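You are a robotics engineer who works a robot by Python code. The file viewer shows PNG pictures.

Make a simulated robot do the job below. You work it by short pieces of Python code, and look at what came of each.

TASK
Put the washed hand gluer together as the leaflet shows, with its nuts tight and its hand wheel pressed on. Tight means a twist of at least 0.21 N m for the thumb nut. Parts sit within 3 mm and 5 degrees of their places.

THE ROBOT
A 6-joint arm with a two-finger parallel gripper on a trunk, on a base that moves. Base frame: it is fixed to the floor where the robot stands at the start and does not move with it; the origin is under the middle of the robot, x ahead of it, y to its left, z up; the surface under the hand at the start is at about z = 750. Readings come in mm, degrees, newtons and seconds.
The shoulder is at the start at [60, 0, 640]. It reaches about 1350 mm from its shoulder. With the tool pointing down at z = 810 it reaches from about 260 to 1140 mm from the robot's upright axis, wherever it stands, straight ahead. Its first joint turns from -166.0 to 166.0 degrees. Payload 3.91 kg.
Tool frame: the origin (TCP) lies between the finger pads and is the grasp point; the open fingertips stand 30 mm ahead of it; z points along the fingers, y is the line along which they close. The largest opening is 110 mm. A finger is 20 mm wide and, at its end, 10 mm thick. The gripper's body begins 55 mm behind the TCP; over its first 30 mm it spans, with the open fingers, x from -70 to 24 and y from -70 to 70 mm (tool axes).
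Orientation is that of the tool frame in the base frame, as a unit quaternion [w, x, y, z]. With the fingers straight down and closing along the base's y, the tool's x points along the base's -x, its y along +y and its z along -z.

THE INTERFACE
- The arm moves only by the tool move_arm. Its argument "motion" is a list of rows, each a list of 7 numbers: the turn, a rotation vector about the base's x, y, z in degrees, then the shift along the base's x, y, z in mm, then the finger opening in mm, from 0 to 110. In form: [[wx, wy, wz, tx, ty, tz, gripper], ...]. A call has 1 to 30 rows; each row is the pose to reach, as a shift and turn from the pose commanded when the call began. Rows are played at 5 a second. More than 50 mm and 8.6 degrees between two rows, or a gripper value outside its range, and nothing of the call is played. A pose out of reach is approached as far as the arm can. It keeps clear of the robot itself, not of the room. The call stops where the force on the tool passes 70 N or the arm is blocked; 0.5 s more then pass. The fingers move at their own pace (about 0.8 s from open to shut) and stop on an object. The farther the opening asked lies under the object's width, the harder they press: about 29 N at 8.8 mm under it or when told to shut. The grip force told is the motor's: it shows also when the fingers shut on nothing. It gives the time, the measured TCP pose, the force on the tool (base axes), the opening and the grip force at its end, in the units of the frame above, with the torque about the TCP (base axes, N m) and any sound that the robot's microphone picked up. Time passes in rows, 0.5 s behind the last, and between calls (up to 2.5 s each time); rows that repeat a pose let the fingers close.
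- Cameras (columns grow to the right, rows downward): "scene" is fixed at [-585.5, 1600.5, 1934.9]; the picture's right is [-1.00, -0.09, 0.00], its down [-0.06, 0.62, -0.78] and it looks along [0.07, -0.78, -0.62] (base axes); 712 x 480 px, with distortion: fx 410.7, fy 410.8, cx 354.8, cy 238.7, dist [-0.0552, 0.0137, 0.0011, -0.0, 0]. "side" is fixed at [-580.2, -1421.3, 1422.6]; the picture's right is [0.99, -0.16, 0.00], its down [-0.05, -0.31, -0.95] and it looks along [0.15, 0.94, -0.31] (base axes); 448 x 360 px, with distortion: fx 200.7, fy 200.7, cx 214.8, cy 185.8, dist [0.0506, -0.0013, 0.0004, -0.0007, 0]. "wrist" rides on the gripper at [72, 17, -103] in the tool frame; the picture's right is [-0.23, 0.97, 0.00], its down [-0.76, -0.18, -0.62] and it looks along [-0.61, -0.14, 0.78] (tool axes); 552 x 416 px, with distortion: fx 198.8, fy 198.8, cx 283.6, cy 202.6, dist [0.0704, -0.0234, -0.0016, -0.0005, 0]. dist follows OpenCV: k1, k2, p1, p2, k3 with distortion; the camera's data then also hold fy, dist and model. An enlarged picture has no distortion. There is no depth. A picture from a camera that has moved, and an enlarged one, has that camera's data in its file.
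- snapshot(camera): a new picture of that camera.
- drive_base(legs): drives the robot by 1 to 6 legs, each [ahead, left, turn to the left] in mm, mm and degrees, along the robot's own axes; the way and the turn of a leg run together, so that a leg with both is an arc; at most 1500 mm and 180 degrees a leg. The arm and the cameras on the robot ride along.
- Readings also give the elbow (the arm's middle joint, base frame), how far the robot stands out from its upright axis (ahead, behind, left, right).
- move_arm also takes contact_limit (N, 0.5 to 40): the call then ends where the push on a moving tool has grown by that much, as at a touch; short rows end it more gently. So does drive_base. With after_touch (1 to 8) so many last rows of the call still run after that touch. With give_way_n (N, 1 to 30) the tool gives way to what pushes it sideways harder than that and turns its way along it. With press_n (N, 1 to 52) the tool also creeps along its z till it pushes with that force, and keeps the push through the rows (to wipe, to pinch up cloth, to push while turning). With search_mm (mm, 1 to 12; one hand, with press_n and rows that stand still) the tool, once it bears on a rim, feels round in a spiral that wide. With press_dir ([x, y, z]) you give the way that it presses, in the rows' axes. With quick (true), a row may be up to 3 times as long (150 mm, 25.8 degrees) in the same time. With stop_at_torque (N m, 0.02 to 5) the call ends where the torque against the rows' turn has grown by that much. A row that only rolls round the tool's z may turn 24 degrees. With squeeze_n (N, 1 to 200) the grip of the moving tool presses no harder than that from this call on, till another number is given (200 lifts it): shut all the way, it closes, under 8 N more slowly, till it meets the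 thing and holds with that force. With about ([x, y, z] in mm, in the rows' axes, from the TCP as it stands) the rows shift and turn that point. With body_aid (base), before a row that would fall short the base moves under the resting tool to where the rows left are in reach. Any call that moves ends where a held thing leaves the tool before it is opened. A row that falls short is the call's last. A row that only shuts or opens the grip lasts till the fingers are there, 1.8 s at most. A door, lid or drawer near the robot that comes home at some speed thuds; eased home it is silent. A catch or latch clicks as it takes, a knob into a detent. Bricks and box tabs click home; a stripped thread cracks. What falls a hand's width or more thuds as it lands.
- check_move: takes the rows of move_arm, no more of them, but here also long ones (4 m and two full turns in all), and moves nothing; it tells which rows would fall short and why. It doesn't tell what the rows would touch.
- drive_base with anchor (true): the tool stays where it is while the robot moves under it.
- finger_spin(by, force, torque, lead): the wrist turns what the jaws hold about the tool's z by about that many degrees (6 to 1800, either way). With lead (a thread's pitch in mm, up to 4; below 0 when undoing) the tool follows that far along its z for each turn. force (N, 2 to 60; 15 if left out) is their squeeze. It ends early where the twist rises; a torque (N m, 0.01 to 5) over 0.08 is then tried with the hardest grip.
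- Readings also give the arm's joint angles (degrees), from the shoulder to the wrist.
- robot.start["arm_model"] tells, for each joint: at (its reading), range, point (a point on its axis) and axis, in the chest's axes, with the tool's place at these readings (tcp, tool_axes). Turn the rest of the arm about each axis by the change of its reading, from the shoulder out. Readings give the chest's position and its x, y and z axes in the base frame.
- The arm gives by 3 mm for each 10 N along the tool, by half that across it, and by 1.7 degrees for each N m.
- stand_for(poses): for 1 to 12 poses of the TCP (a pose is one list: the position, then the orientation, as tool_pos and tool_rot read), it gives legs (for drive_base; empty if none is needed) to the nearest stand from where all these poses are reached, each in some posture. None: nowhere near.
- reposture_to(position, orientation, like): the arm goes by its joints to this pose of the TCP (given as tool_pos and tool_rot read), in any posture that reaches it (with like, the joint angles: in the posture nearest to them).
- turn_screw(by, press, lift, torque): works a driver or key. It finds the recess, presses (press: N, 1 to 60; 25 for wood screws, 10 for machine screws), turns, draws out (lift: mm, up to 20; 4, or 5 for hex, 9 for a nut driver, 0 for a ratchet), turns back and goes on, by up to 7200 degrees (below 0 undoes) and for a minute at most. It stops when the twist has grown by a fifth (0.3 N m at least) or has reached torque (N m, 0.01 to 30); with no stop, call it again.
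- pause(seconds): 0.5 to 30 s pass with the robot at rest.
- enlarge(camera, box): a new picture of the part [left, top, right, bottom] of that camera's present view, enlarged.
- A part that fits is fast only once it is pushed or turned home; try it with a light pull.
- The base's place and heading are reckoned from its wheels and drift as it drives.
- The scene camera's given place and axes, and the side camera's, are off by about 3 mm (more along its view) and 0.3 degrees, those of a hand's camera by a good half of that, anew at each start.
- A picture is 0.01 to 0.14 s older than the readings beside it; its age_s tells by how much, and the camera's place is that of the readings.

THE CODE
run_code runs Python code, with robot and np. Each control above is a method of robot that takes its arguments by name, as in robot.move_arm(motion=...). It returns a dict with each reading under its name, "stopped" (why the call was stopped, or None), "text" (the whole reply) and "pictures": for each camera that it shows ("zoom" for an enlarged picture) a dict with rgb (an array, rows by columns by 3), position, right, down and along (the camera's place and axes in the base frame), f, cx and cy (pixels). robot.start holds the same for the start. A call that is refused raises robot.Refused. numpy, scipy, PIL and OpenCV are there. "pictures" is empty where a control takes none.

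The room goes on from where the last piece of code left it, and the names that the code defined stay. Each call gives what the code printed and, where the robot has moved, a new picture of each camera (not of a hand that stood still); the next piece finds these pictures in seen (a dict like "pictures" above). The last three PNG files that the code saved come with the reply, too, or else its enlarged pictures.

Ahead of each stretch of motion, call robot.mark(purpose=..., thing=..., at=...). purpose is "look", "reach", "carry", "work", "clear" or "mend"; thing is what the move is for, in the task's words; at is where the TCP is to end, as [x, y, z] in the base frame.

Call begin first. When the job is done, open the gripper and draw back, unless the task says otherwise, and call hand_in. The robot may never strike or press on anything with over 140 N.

Request:
begin()

```text
The code runs in /workdir/runs/start0.
clock: 0.0
tool_pos: [634.8, -67.5, 1089.9]
tool_rot: [0.0, 0.0, 1.0, 0.0]
ft_force: [0.7, 0.0, 0.9]
ft_torque: [0.0, 0.02, 0.0]
finger_gap: 109.7
gripper_force: 0.0
joint angles: [6.7, -1.7, 0.0, 89.9, 0.0, 91.7, -6.7]
elbow: [91.6, -2.9, 1234.6]
robot x, y, heading: [-2.1, 2.2, 0.1]
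stands out: [753.0, 305.0, 305.0, 305.0]
chest position: [61.0, 0.2, 639.5]
chest axes: [[1.0, 0.0, -0.0029], [0.0, 1.0, 0.0002], [0.0029, -0.0002, 1.0]]
at 0 s; pictures: scene, wrist, side
```

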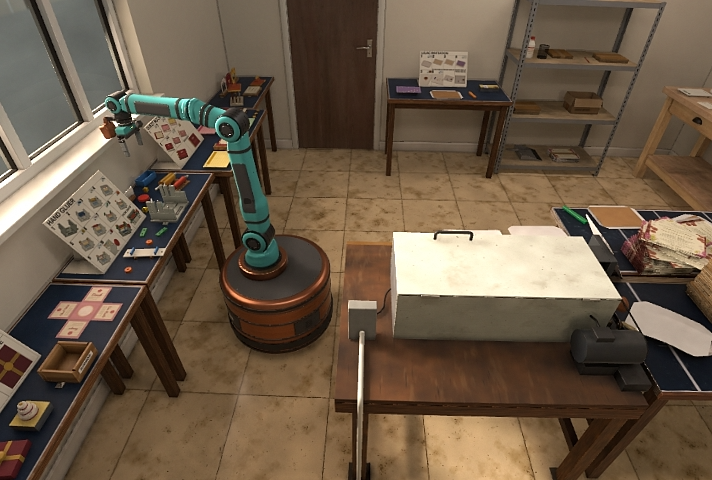

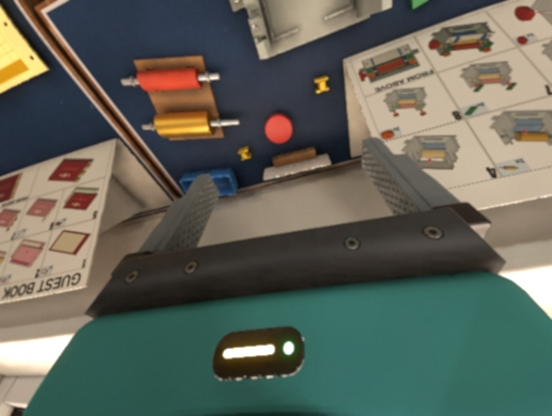

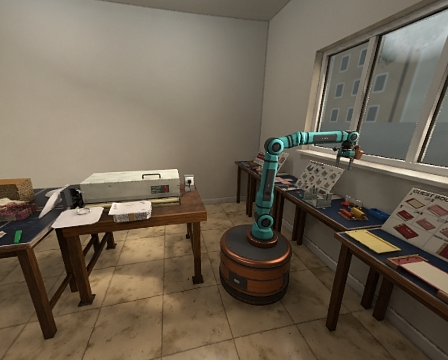

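```python
import PIL.Image as I
print(robot.start.keys())
print(robot.start['arm_model'])
for k,v in robot.start['pictures'].items():
    print(k,{a:b for a,b in v.items() if a!='rgb'})
r=robot.enlarge(camera='scene',box=[35,160,155,280])
print(r['pictures']['zoom']['rgb'].shape)
I.fromarray(r['pictures']['zoom']['rgb']).save('a.png')
r=robot.enlarge(camera='scene',box=[105,160,225,280])
I.fromarray(r['pictures']['zoom']['rgb']).save('b.png')
r=robot.enlarge(camera='side',box=[285,150,405,250])
I.fromarray(r['pictures']['zoom']['rgb']).save('c.png')
```

```text
dict_keys(['stopped', 'text', 'clock', 'tool_pos', 'tool_rot', 'ft_force', 'ft_torque', 'finger_gap', 'gripper_force', 'joint angles', 'elbow', 'robot x, y, heading', 'stands out', 'chest position', 'chest axes', 'pictures', 'arm_model'])
{'at': [6.75, -1.65, 0.0, 89.89, 0.01, 91.65, -6.74], 'range': [[-164.0, 164.0], [-84.0, 118.0], [0.0, 0.0], [2.0, 147.0], [-164.0, 164.0], [-115.0, 115.0], [-172.0, 172.0]], 'point': [[-1.4, 0.1, -149.3], [-1.8, 0.1, 0.7], [-7.4, 0.8, 178.4], [25.4, -3.1, 594.7], [197.6, -23.5, 646.8], [567.0, -67.2, 659.3], [567.3, -67.2, 589.3]], 'axis': [[0.0029, -0.0002, -1.0], [0.1175, 0.9931, 0.0001], [0.0, 0.0, 0.0], [0.1175, 0.9931, 0.0001], [0.9925, -0.1174, 0.0337], [0.1175, 0.9931, 0.0004], [0.0049, -0.0002, -1.0]], 'slides': [False, False, False, False, False, False, False], 'tcp': [568.0, -67.3, 454.3], 'tool_axes': [[-1.0, 0.0001, -0.0049], [0.0001, 1.0, -0.0002], [0.0049, -0.0002, -1.0]]}
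scene {'position': array([-585.5, 1600.5, 1934.9]), 'right': array([-0.9956, -0.0932,  0.    ]), 'down': array([-0.058 ,  0.62  , -0.7825]), 'along': array([ 0.0729, -0.7791, -0.6227]), 'f': 410.7, 'cx': 354.8, 'cy': 238.7, 'fy': 410.8, 'dist': array([-0.0552,  0.0137,  0.0011, -0.    ,  0.    ]), 'model': 'radial', 'age_s': 0.078}
wrist {'position': array([ 561.6,  -49.6, 1192.3]), 'right': array([2.272e-01, 9.738e-01, 1.000e-04]), 'down': array([ 0.7621, -0.178 ,  0.6225]), 'along': array([ 0.6063, -0.1414, -0.7826]), 'f': 198.8, 'cx': 283.6, 'cy': 202.6, 'fy': 198.8, 'dist': array([ 0.0704, -0.0234, -0.0016, -0.0005,  0.    ]), 'model': 'radial', 'age_s': 0.018}
side {'position': array([ -580.2, -1421.3,  1422.6]), 'right': array([ 0.987 , -0.1608,  0.    ]), 'down': array([-0.0506, -0.3105, -0.9492]), 'along': array([ 0.1527,  0.9369, -0.3146]), 'f': 200.7, 'cx': 214.8, 'cy': 185.8, 'fy': 200.7, 'dist': array([ 0.0506, -0.0013,  0.0004, -0.0007,  0.    ]), 'model': 'radial', 'age_s': 0.079}
(481, 712, 3)
at 0 s; pictures: a.png, b.png, c.png
```

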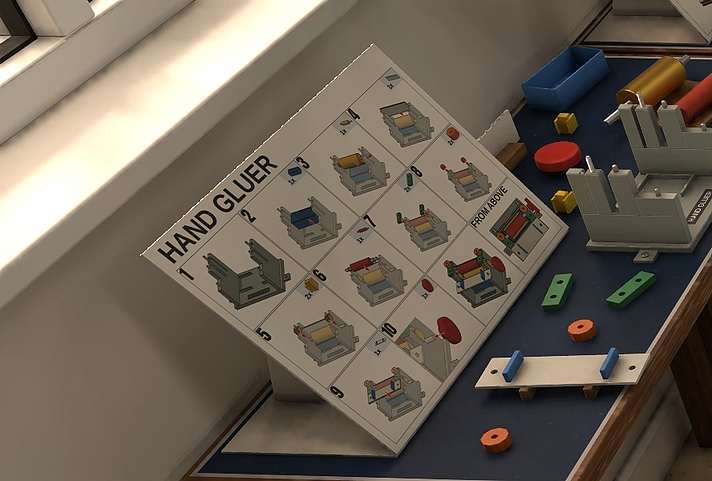

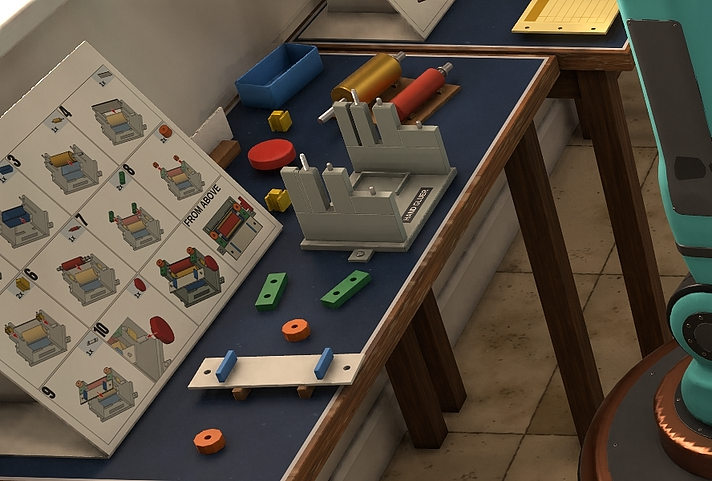

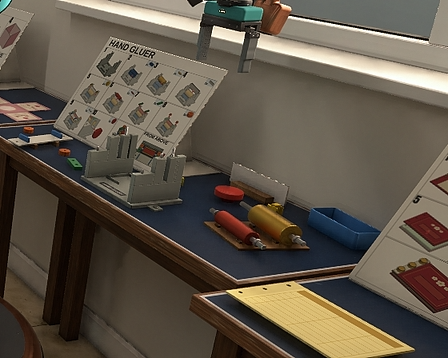

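```python
import cv2
def zoom(cam,box,name=None,scale=1):
    r=robot.enlarge(camera=cam,box=box)
    p=r['pictures']['zoom']
    if name:
        im=I.fromarray(p['rgb'])
        if scale!=1: im=im.resize((int(im.width*scale),int(im.height*scale)),I.LANCZOS)
        im.save(name)
    return p
p=zoom('scene',[40,165,150,240],'a.png',2)
print({a:b for a,b in p.items() if a!='rgb'})
p=zoom('scene',[40,205,150,280],'b.png',2)
p=zoom('wrist',[340,0,552,200],'c.png',2)
```

```text
{'position': array([-585.5, 1600.5, 1934.9]), 'right': array([-0.9956, -0.0932,  0.    ]), 'down': array([-0.058 ,  0.62  , -0.7825]), 'along': array([ 0.0729, -0.7791, -0.6227]), 'f': 2492.9, 'cx': 1971.9, 'cy': 468.6, 'age_s': 0.078}
at 0 s; pictures: a.png, b.png, c.png
```

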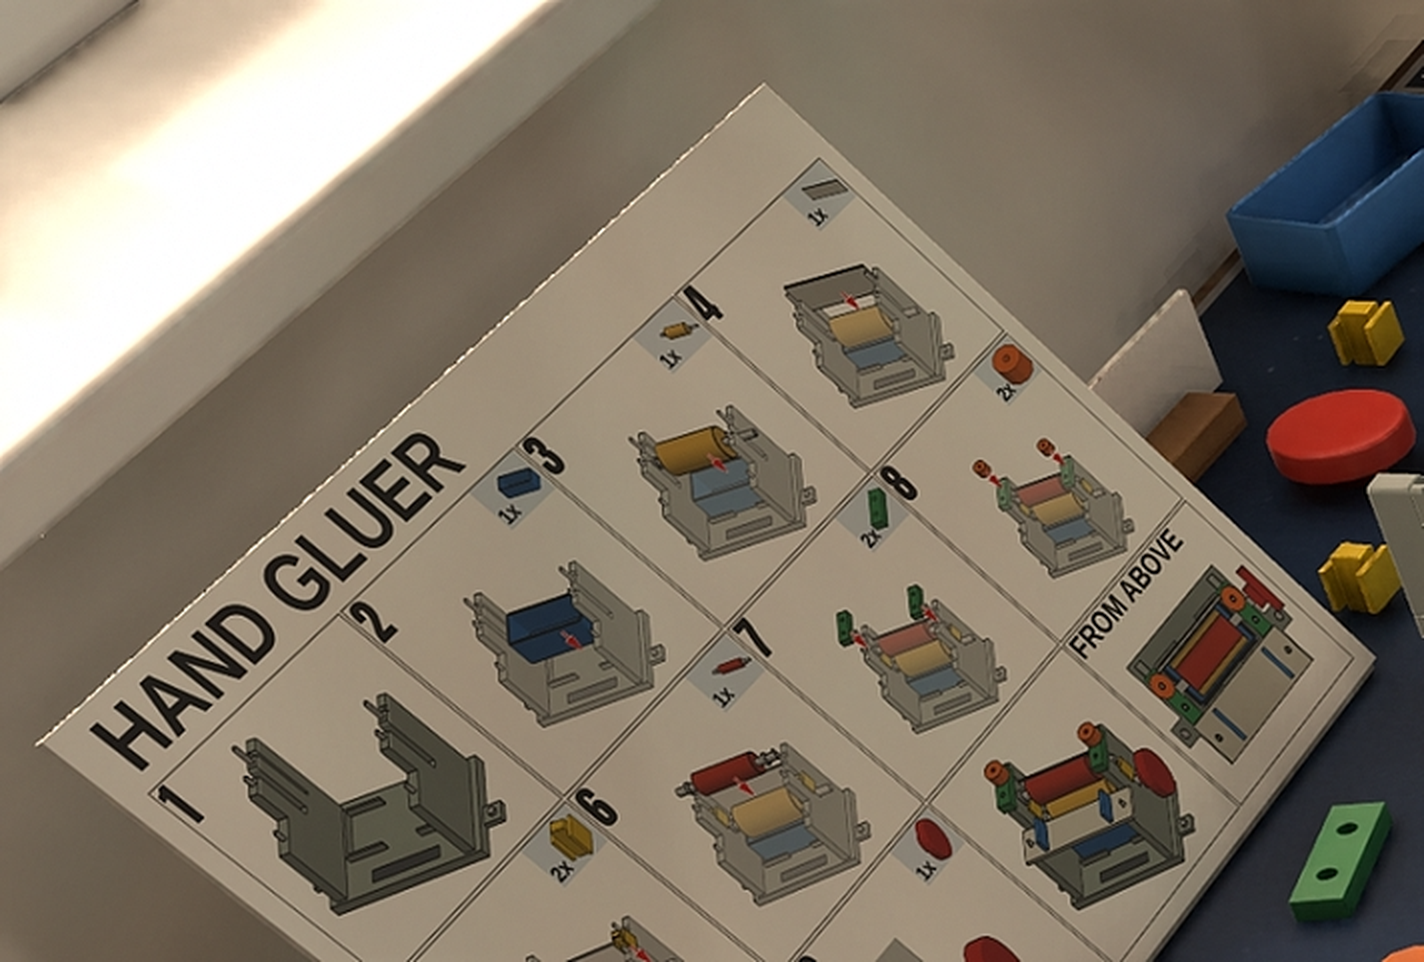

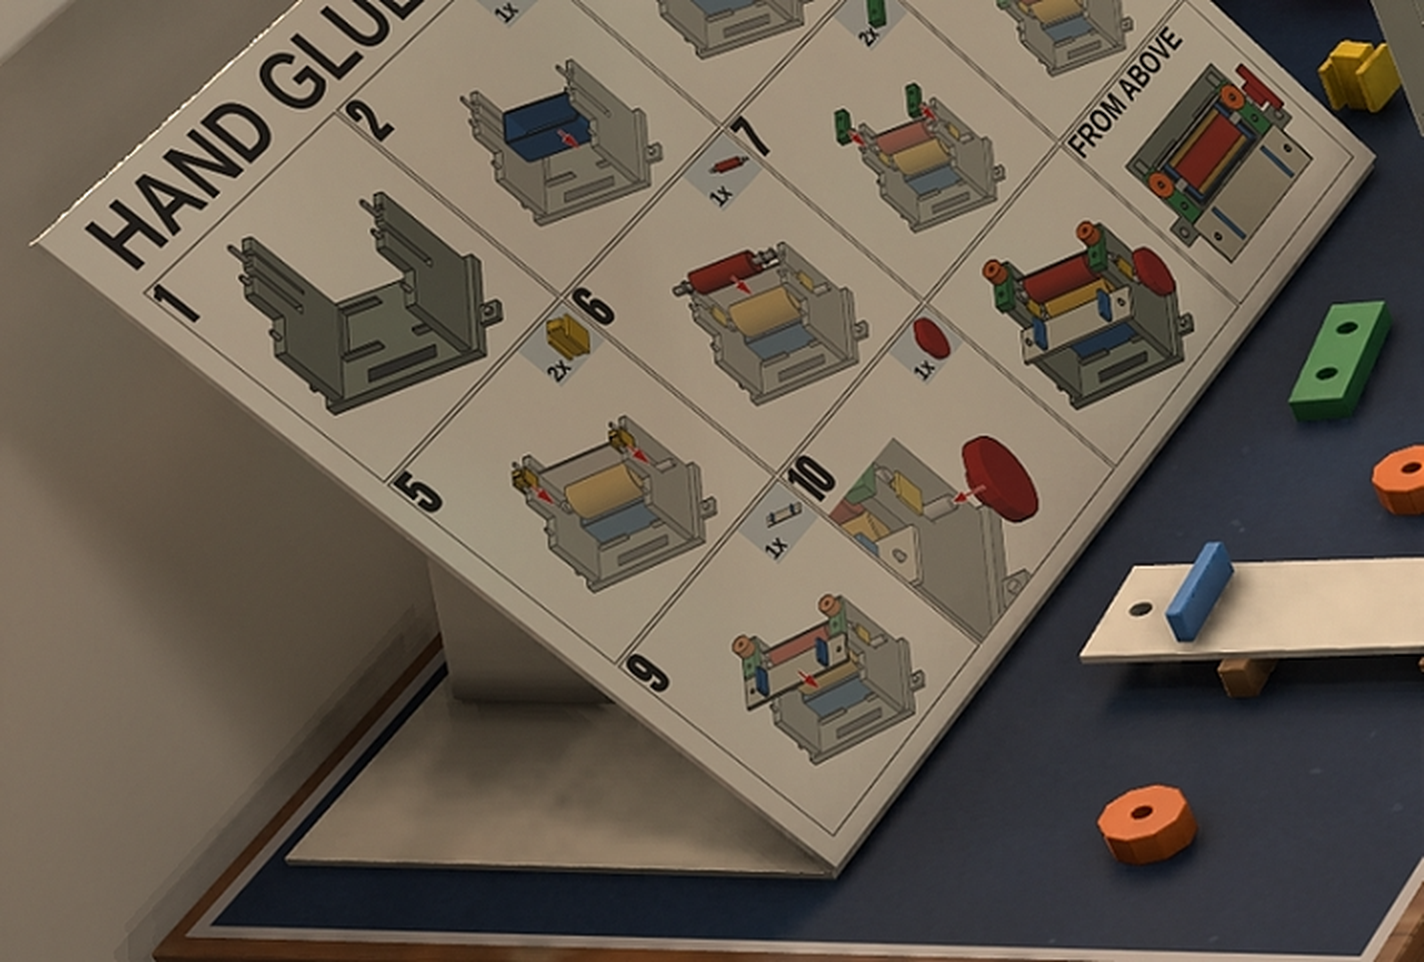

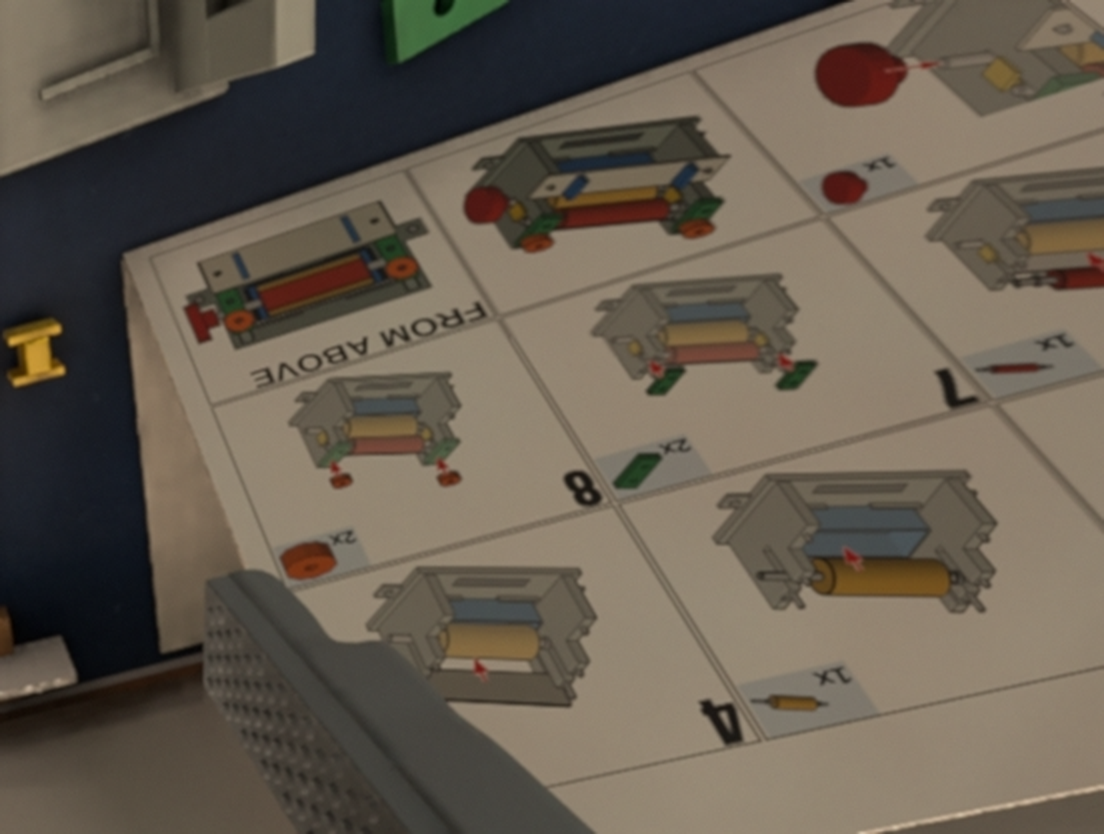

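```python
p=zoom('scene',[38,165,158,282])
I.fromarray(p['rgb']).save('tmp.png')
print(p['rgb'].shape,p['f'])
def ray(p,u,v):
    if 'dist' in p:
        K=np.array([[p['f'],0,p['cx']],[0,p.get('fy',p['f']),p['cy']],[0,0,1]])
        x,y=cv2.undistortPointsIter(np.array([[[u,v]]],float),K,np.array(p['dist'],float),None,None,(cv2.TERM_CRITERIA_COUNT|cv2.TERM_CRITERIA_EPS,50,1e-9))[0,0]
    else:
        x=(u-p['cx'])/p['f'];y=(v-p['cy'])/p['f']
    d=x*np.array(p['right'])+y*np.array(p['down'])+np.array(p['along'])
    return np.array(p['position'],float),d/np.linalg.norm(d)
def proj(p,X):
    X=np.asarray(X,float)
    d=X-np.array(p['position'])
    x=d@np.array(p['right']);y=d@np.array(p['down']);z=d@np.array(p['along'])
    x=x/z;y=y/z
    if 'dist' in p:
        k1,k2,p1,p2,k3=p['dist'];r2=x*x+y*y
        c=1+k1*r2+k2*r2*r2+k3*r2**3
        x,y=x*c+2*p1*x*y+p2*(r2+2*x*x), y*c+p1*(r2+2*y*y)+2*p2*x*y
    return np.stack([p['f']*x+p['cx'],p.get('fy',p['f'])*y+p['cy']],-1)
def onz(p,u,v,z):
    o,d=ray(p,u,v);return o+d*(z-o[2])/d[2]
def tri(obs):
    A=np.zeros((3,3));b=np.zeros(3);R=[]
    for p,u,v in obs:
        o,d=ray(p,u,v);M=np.eye(3)-np.outer(d,d);A+=M;b+=M@o;R.append((o,M))
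    X=np.linalg.solve(A,b)
    return X,[round(float(np.linalg.norm(M@(X-o))),2) for o,M in R]
pa=zoom('scene',[40,165,150,240]);pb=zoom('scene',[40,205,150,280])
# corners in pa (2x image coords/2): TL(37,743) TR(764,84) BR(1375,662); BL in pb (836,870)
def a2b(u,v,pa,pb):
    o,d=ray(pa,u,v);return proj(pb,o+d*1000)
TL=(18.5,371.5);TR=(382,42);BR=(687.5,331);BL=a2b(418,435,pb,pa)
W,H=1800,1500
Ha=cv2.getPerspectiveTransform(np.float32([TL,TR,BR,BL]),np.float32([[0,0],[W,0],[W,H],[0,H]]))
Hb=cv2.getPerspectiveTransform(np.float32([a2b(*q,pa,pb) for q in [TL,TR,BR,BL]]),np.float32([[0,0],[W,0],[W,H],[0,H]]))
A=cv2.warpPerspective(pa['rgb'],Ha,(W,H),flags=cv2.INTER_CUBIC);B=cv2.warpPerspective(pb['rgb'],Hb,(W,H),flags=cv2.INTER_CUBIC)
m=cv2.erode((A.sum(2)>0).astype(np.uint8),np.ones((15,15)))>0
L=np.where(m[...,None],A,B)
L=np.clip(L*1.5,0,255).astype(np.uint8)
I.fromarray(L).save('a.png')
```

```text
(481, 712, 3) 1636.8
at 0 s; pictures: tmp.png, a.png
```

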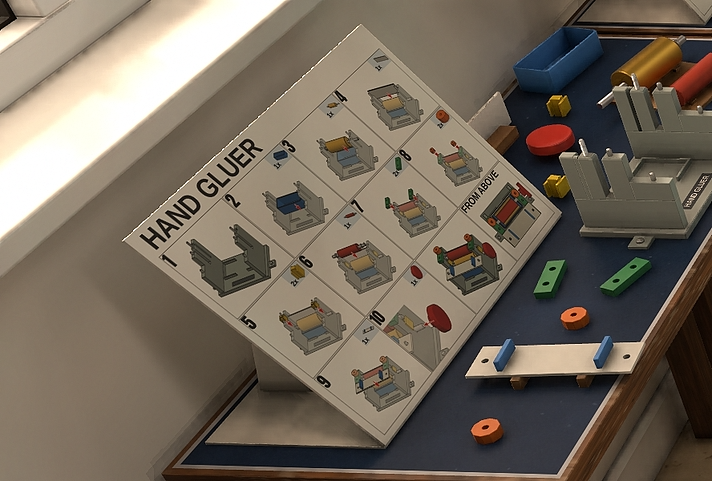

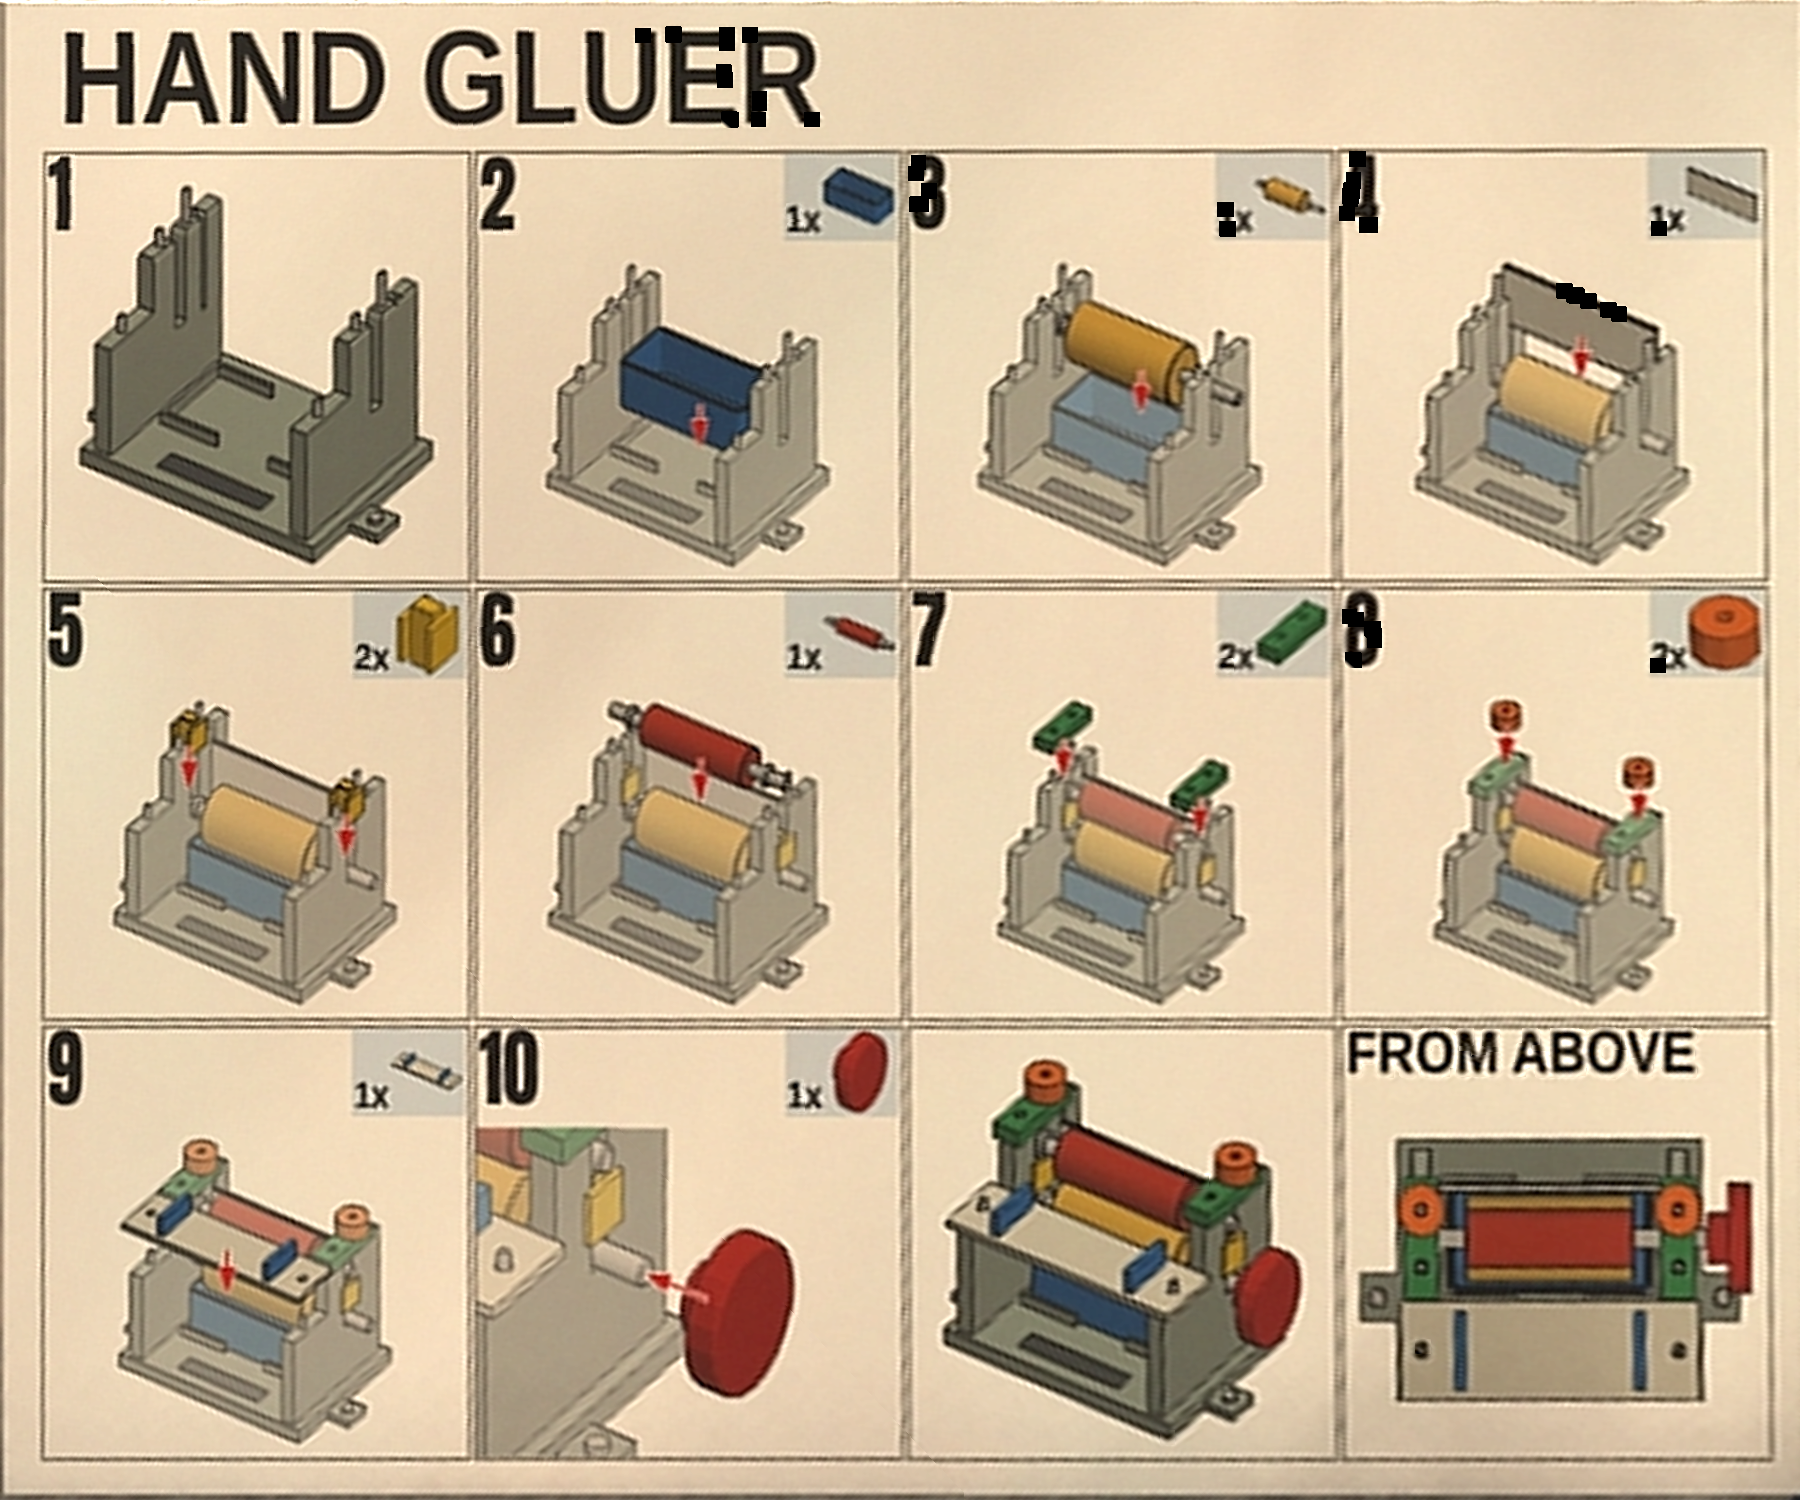

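```python
S1=zoom('scene',[115,165,225,240],'a.png',2)
S2=zoom('scene',[100,205,210,280],'b.png',2)
D1=zoom('side',[295,185,370,245],'c.png',3)
print(D1['f'],S1['f'])
```

```text
1213.2 2561.8
at 0 s; pictures: a.png, b.png, c.png
```

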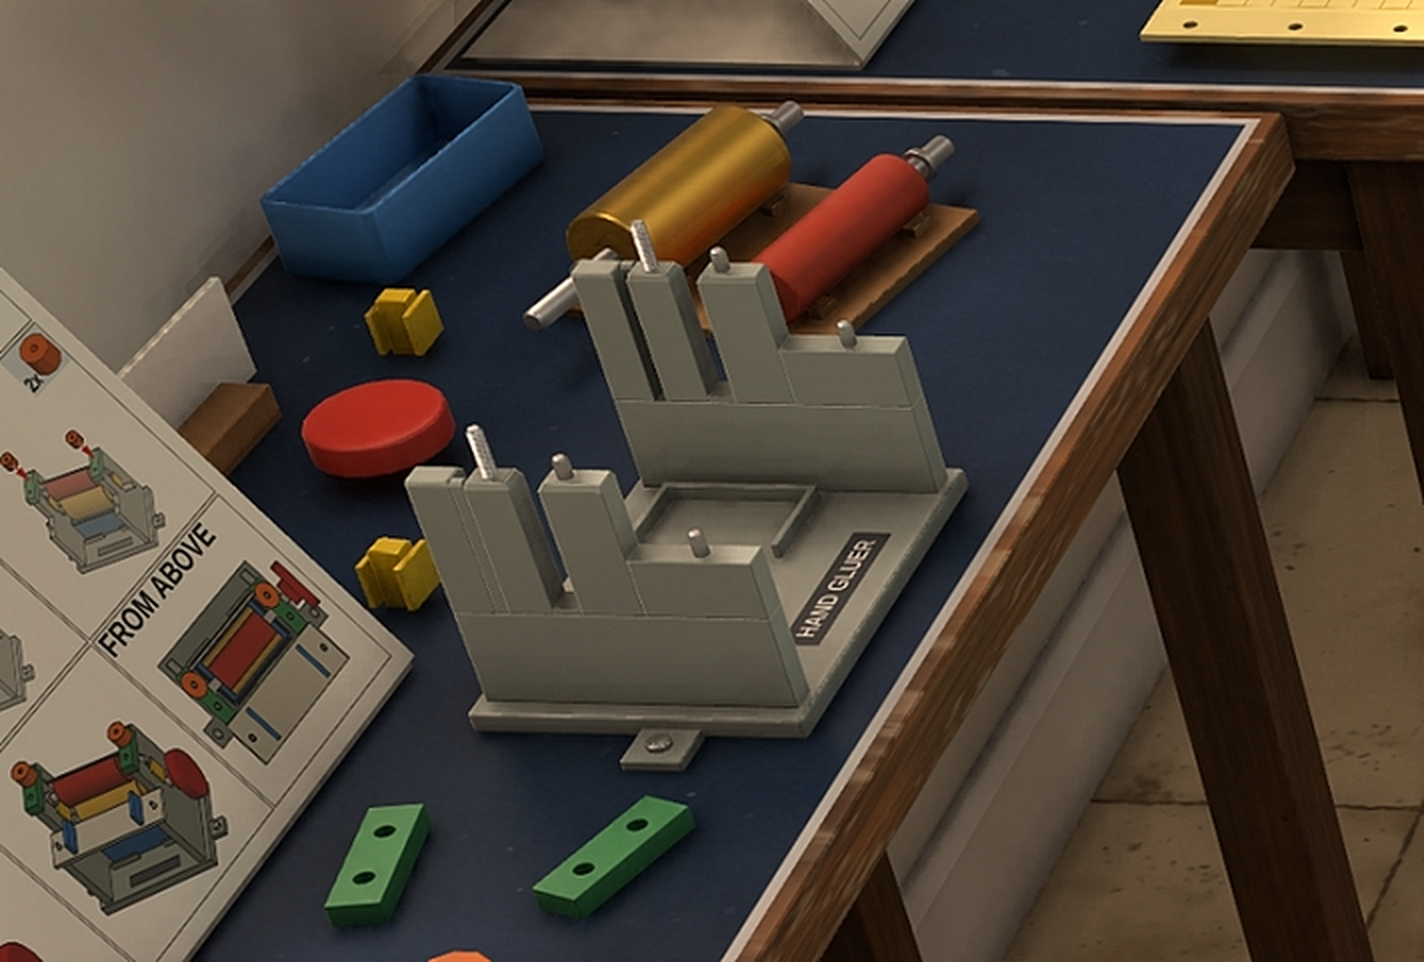

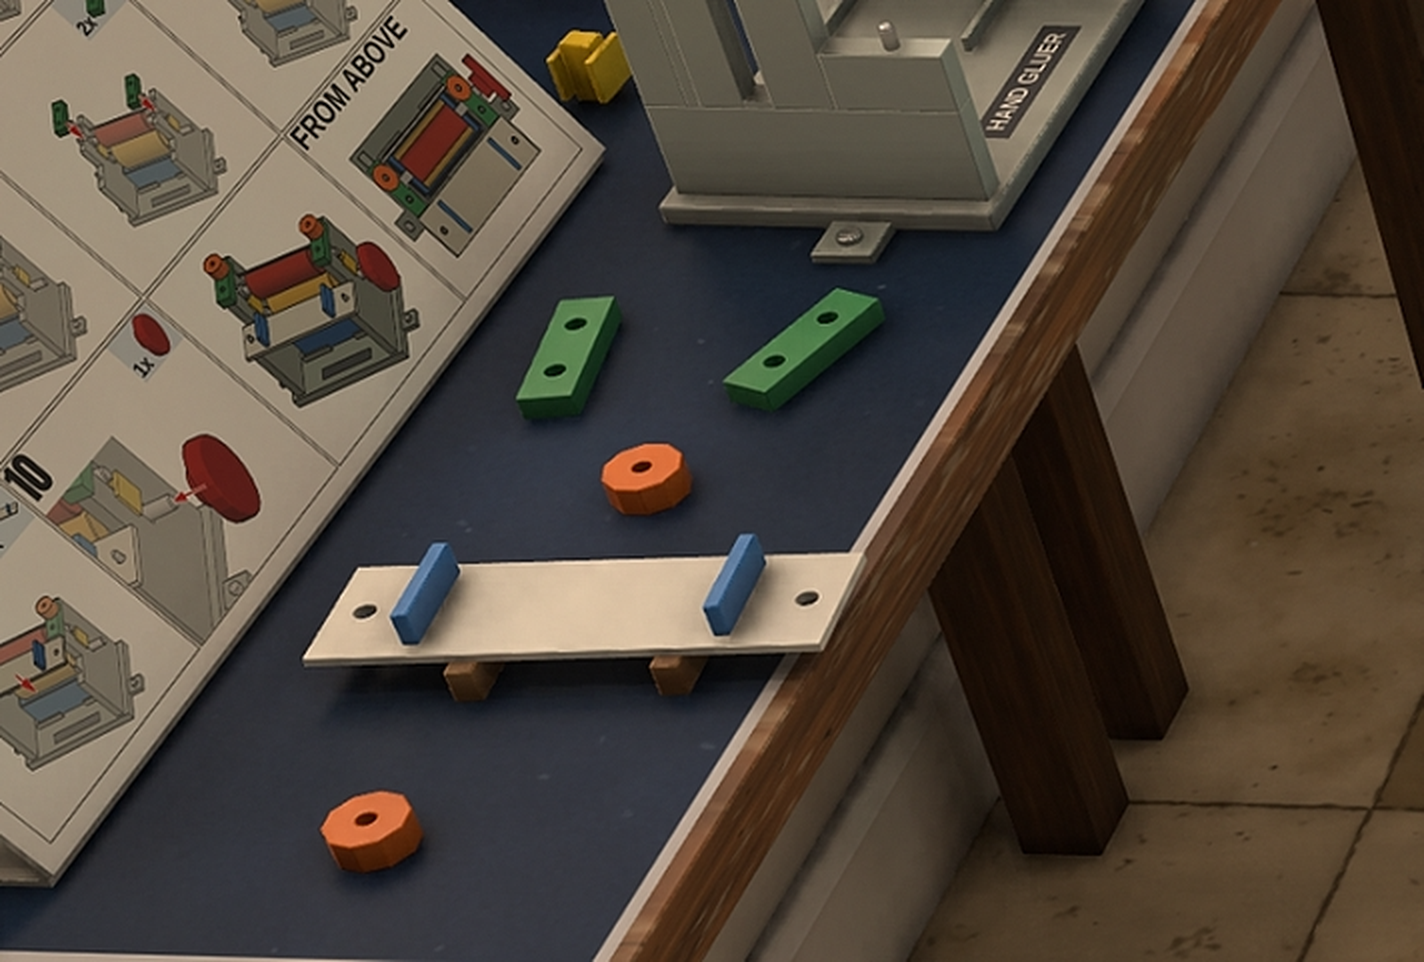

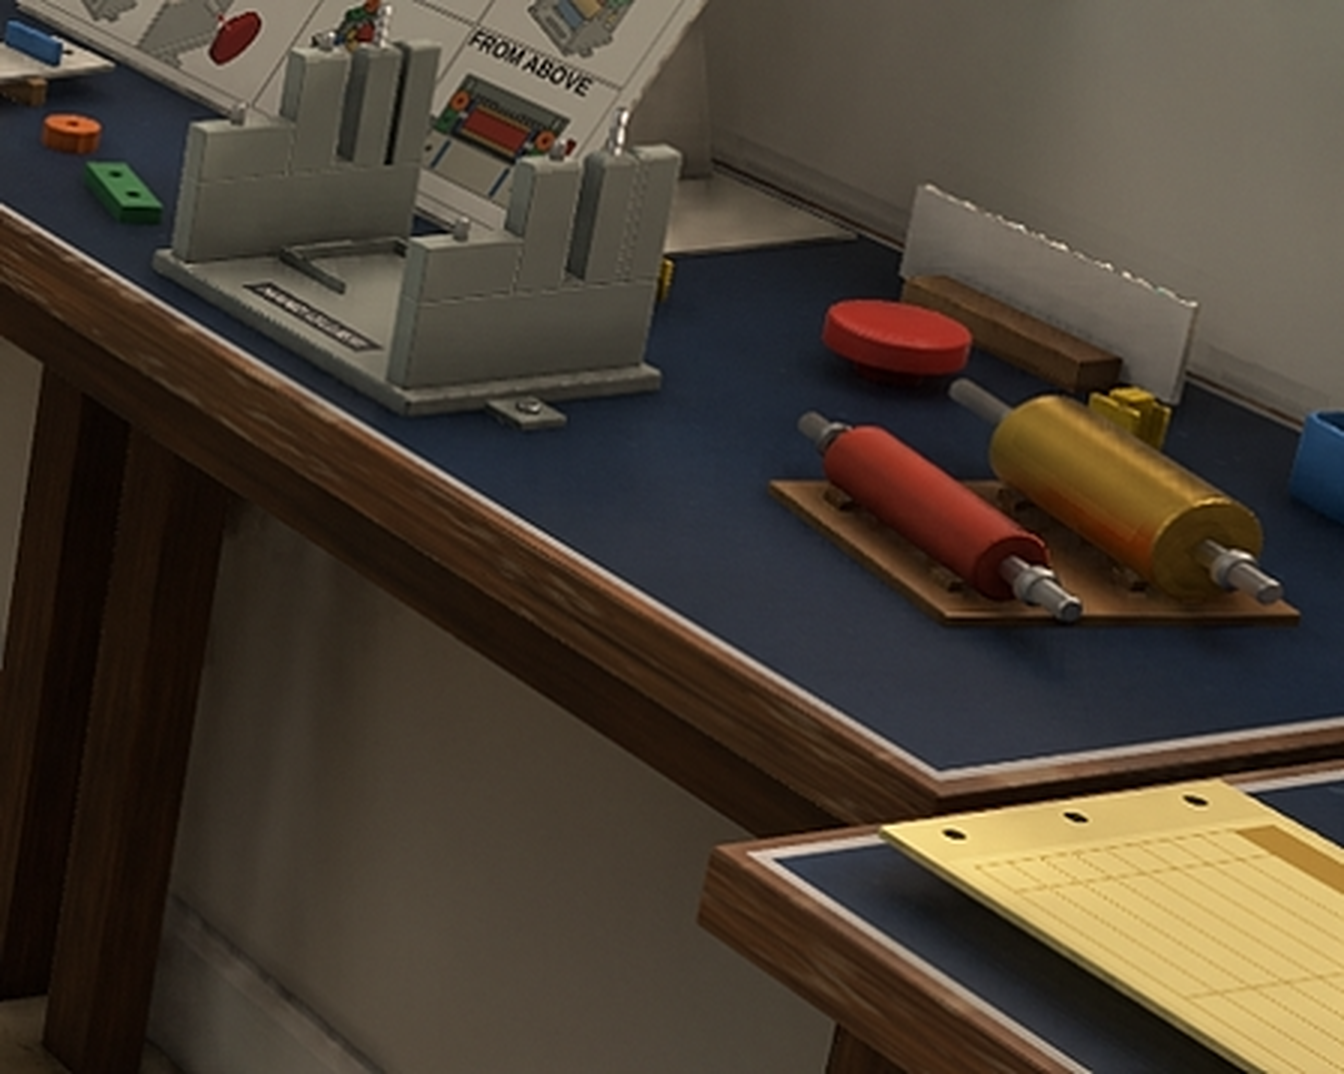

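```python
W1=zoom('wrist',[110,30,270,200],'a.png',2.5)
W2=zoom('wrist',[215,0,415,150],'b.png',2.5)
W3=zoom('wrist',[220,90,350,200],'c.png',2.5)
print(W1['f'],W1['rgb'].shape)
```

```text
507.7 (417, 552, 3)
at 0 s; pictures: a.png, b.png, c.png
```

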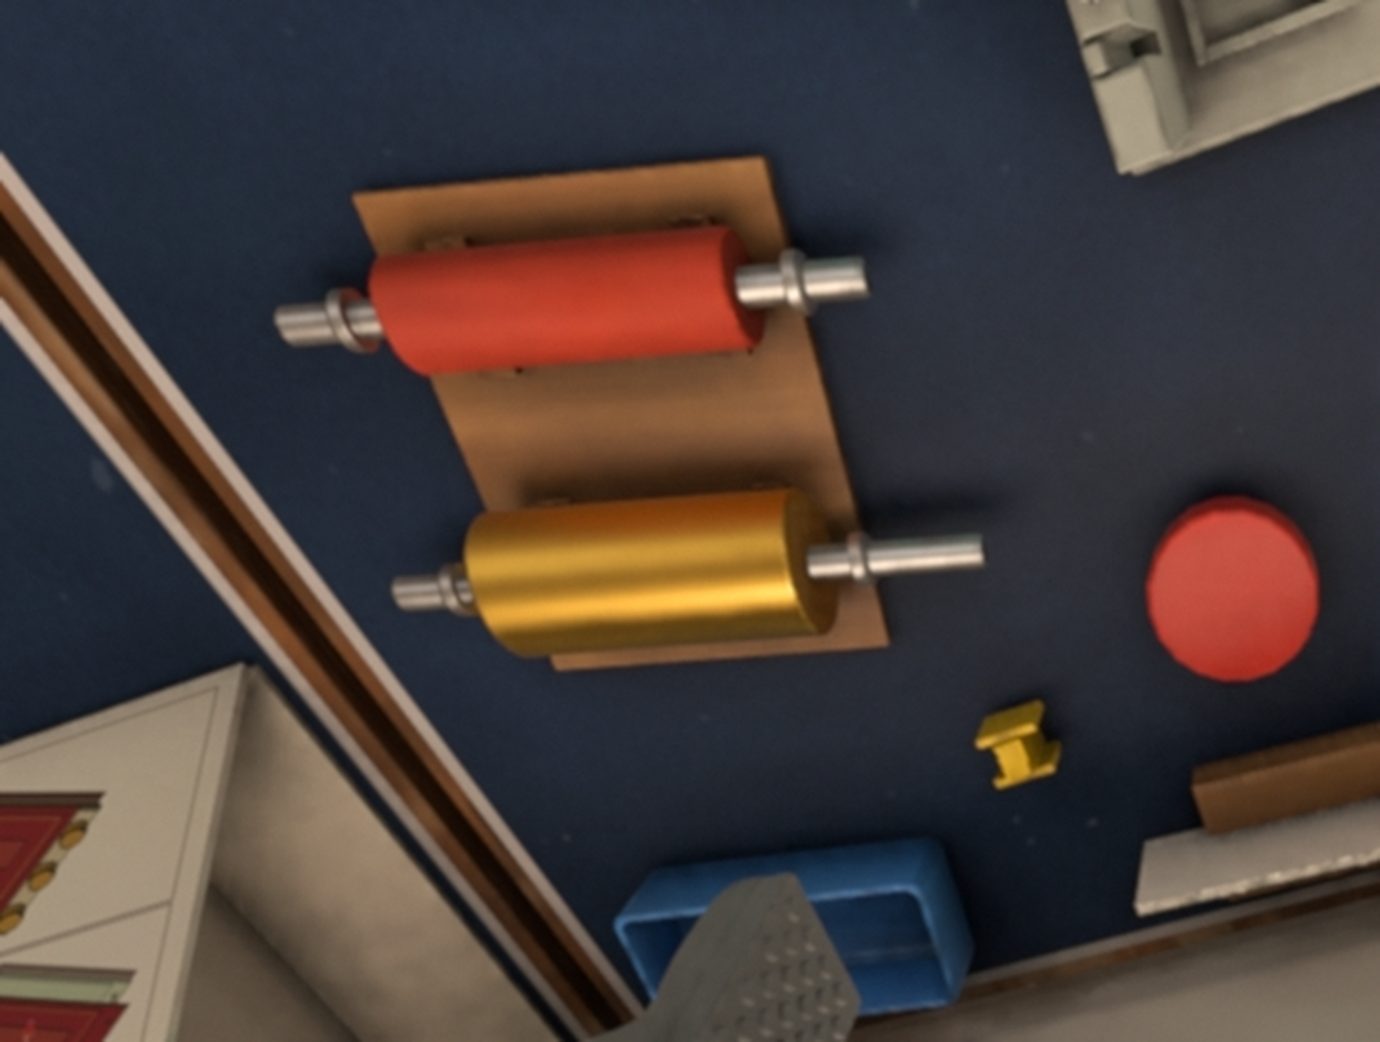

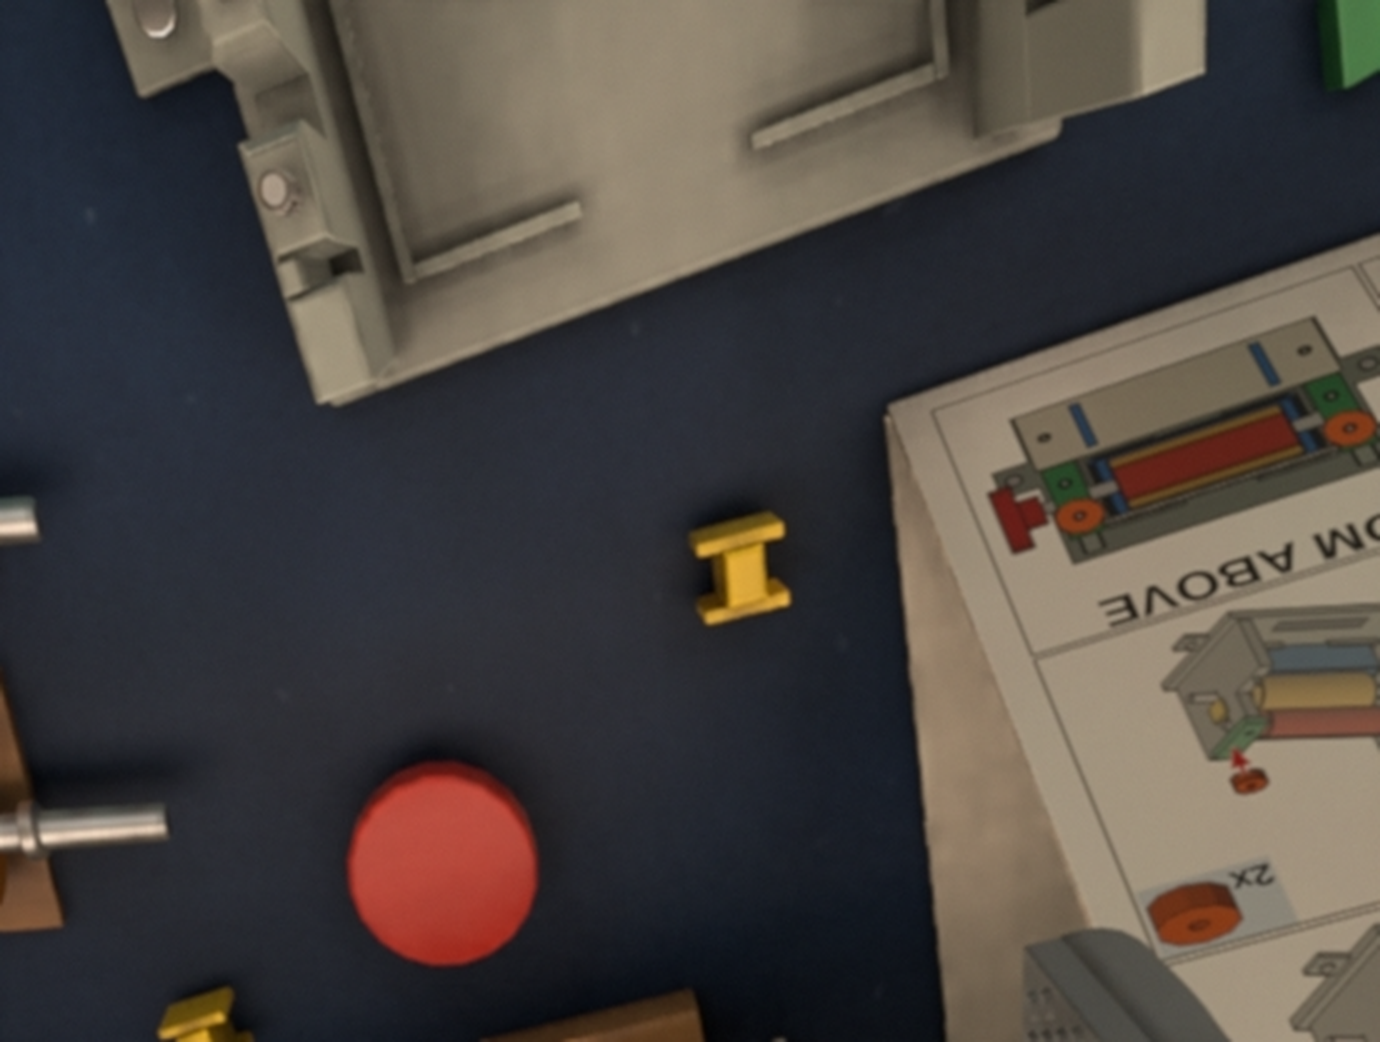

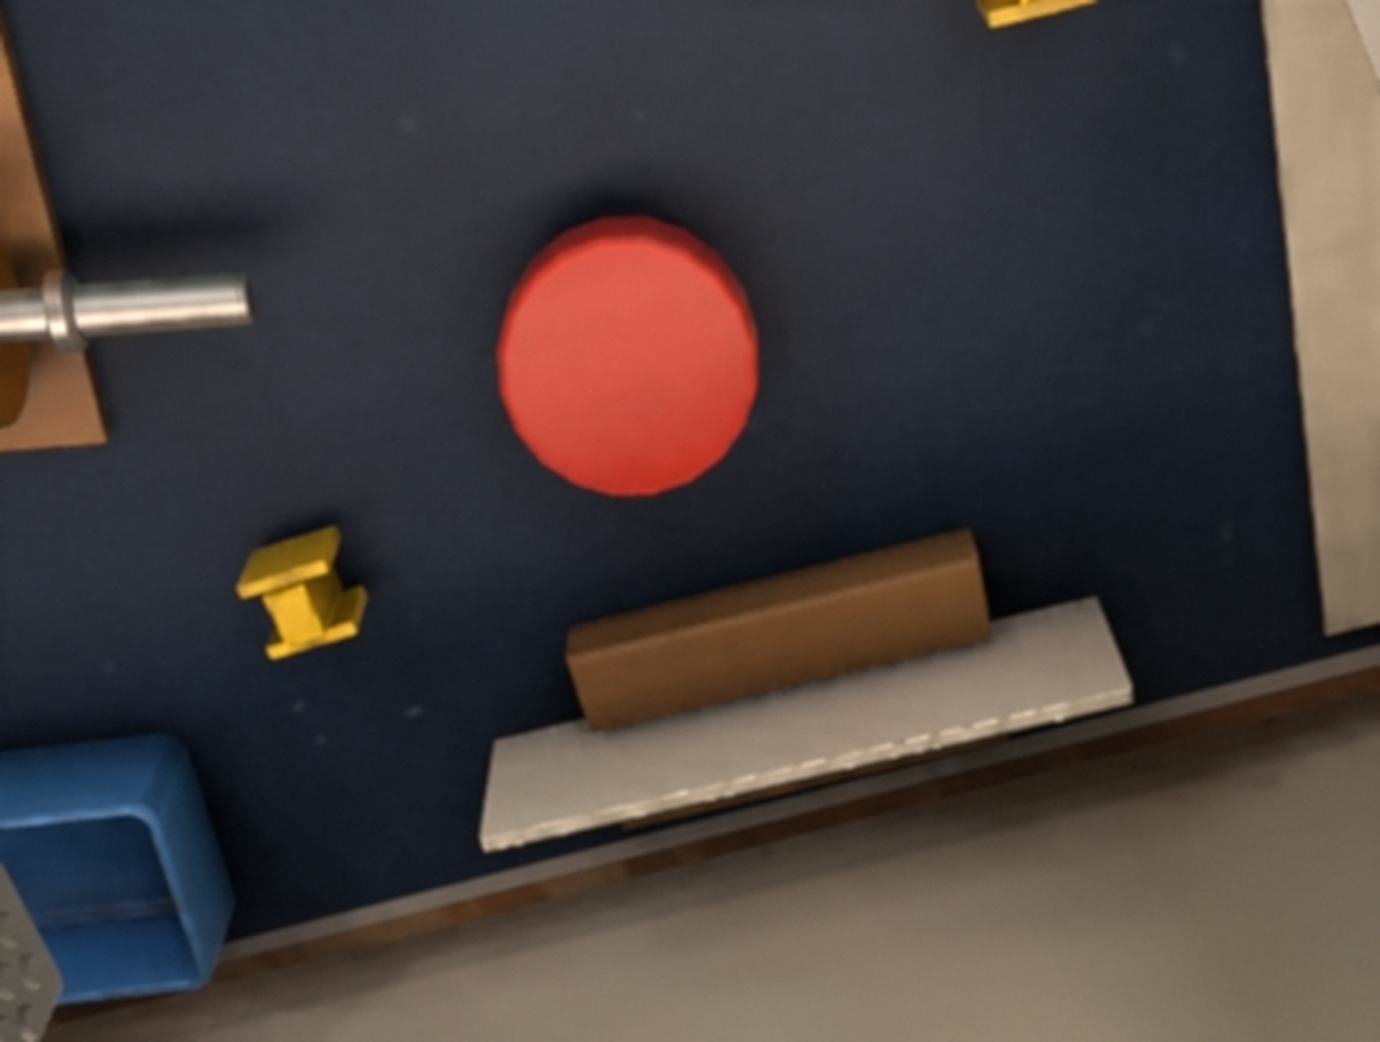

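```python
def big(p,s):
    q=dict(p);q['f']=p['f']*s;q['cx']=(p['cx']+.5)*s-.5;q['cy']=(p['cy']+.5)*s-.5
    q['rgb']=np.array(I.fromarray(p['rgb']).resize((int(p['rgb'].shape[1]*s),int(p['rgb'].shape[0]*s)),I.LANCZOS))
    return q
s1=big(S1,2);s2=big(S2,2);d1=big(D1,3);w1=big(W1,2.5);w2=big(W2,2.5);w3=big(W3,2.5)
np.set_printoptions(precision=1,suppress=True,linewidth=150)
pts={
'Lstud':[(s1,474,428),(d1,385,5)],
'Lpin':[(s1,559,458),(d1,322,35)],
'Lfeed':[(s1,695,533),(d1,241,105)],
'Rstud':[(s1,637,223),(d1,623,110),(w2,272,190)],
'Rpin':[(s1,716,251),(d1,560,143),(w2,155,14)],
'Rfeed':[(s1,845,324),(d1,462,221)],
'base FR top':[(s1,965,471),(d1,407,398)],
'base FL top':[(s1,805,718),(d1,155,259)],
'board corner near':[(s1,977,210),(d1,946,615),(w1,354,194)],
'tabcorner':[(s1,1258,120),(d1,940,781)],
'blade top -y':[(s1,217,279),(d1,1195,303),(w3,484,846)],
'blade top +y':[(d1,925,187),(w3,1132,695)],
'wheel top':[(s1,377,414),(d1,897,322),(w3,628,366)],
'yel long end':[(s1,533,320),(d1,957,388),(w1,983,550)],
'yel short end':[(s1,795,110),(d1,1270,592),(w1,396,594)],
'red -y end':[(s1,943,146),(d1,1070,609),(w1,280,325)],
'red +y end':[(d1,808,423),(w1,866,277)],
}
for k,v in pts.items(): print(k,*tri(v))
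```

```text
Lstud [533.2  66.3 883.2] [1.61, 1.61]
Lpin [503.1  66.1 870.5] [2.6, 2.6]
Lfeed [462.4  62.1 837.7] [1.12, 1.12]
Rstud [543.3 -83.3 882.8] [2.25, 1.42, 2.25]
Rpin [515.4 -90.8 869.7] [1.29, 4.23, 4.06]
Rfeed [470.7 -89.8 837.2] [1.17, 1.17]
base FR top [ 447.3 -103.5  759.7] [0.12, 0.12]
base FL top [436.4  71.1 757.7] [2.35, 2.35]
board corner near [ 533.2 -312.9  755.1] [2.49, 0.58, 2.48]
tabcorner [ 442.1 -417.2  749.8] [0.06, 0.06]
blade top -y [ 785.8 -151.   803. ] [2.24, 1.33, 2.5]
blade top +y [786.4   3.9 797. ] [0.61, 0.61]
wheel top [693.5 -93.7 776.7] [2.52, 1.81, 2.65]
yel long end [ 660.9 -166.7  779. ] [2.85, 1.94, 2.47]
yel short end [ 630.9 -355.4  778.4] [1.68, 0.44, 1.66]
red -y end [ 557.2 -343.4  771. ] [0.91, 0.29, 0.86]
red +y end [ 585.6 -172.6  768.7] [0.13, 0.13]
at 0 s; pictures: none, as the robot has not moved
```

```python
print(robot.start['tool_rot'],robot.start['tool_pos'])
G1=zoom('scene',[80,85,170,165],'a.png',2)
G2=zoom('side',[315,122,385,182],'b.png',3)
G3=zoom('wrist',[100,120,500,330],'c.png',2.5)
g1=big(G1,2);g2=big(G2,3);g3=big(G3,2.5)
```

```text
[0.0, 0.0, 1.0, 0.0] [634.8, -67.5, 1089.9]
at 0 s; pictures: a.png, b.png, c.png
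```

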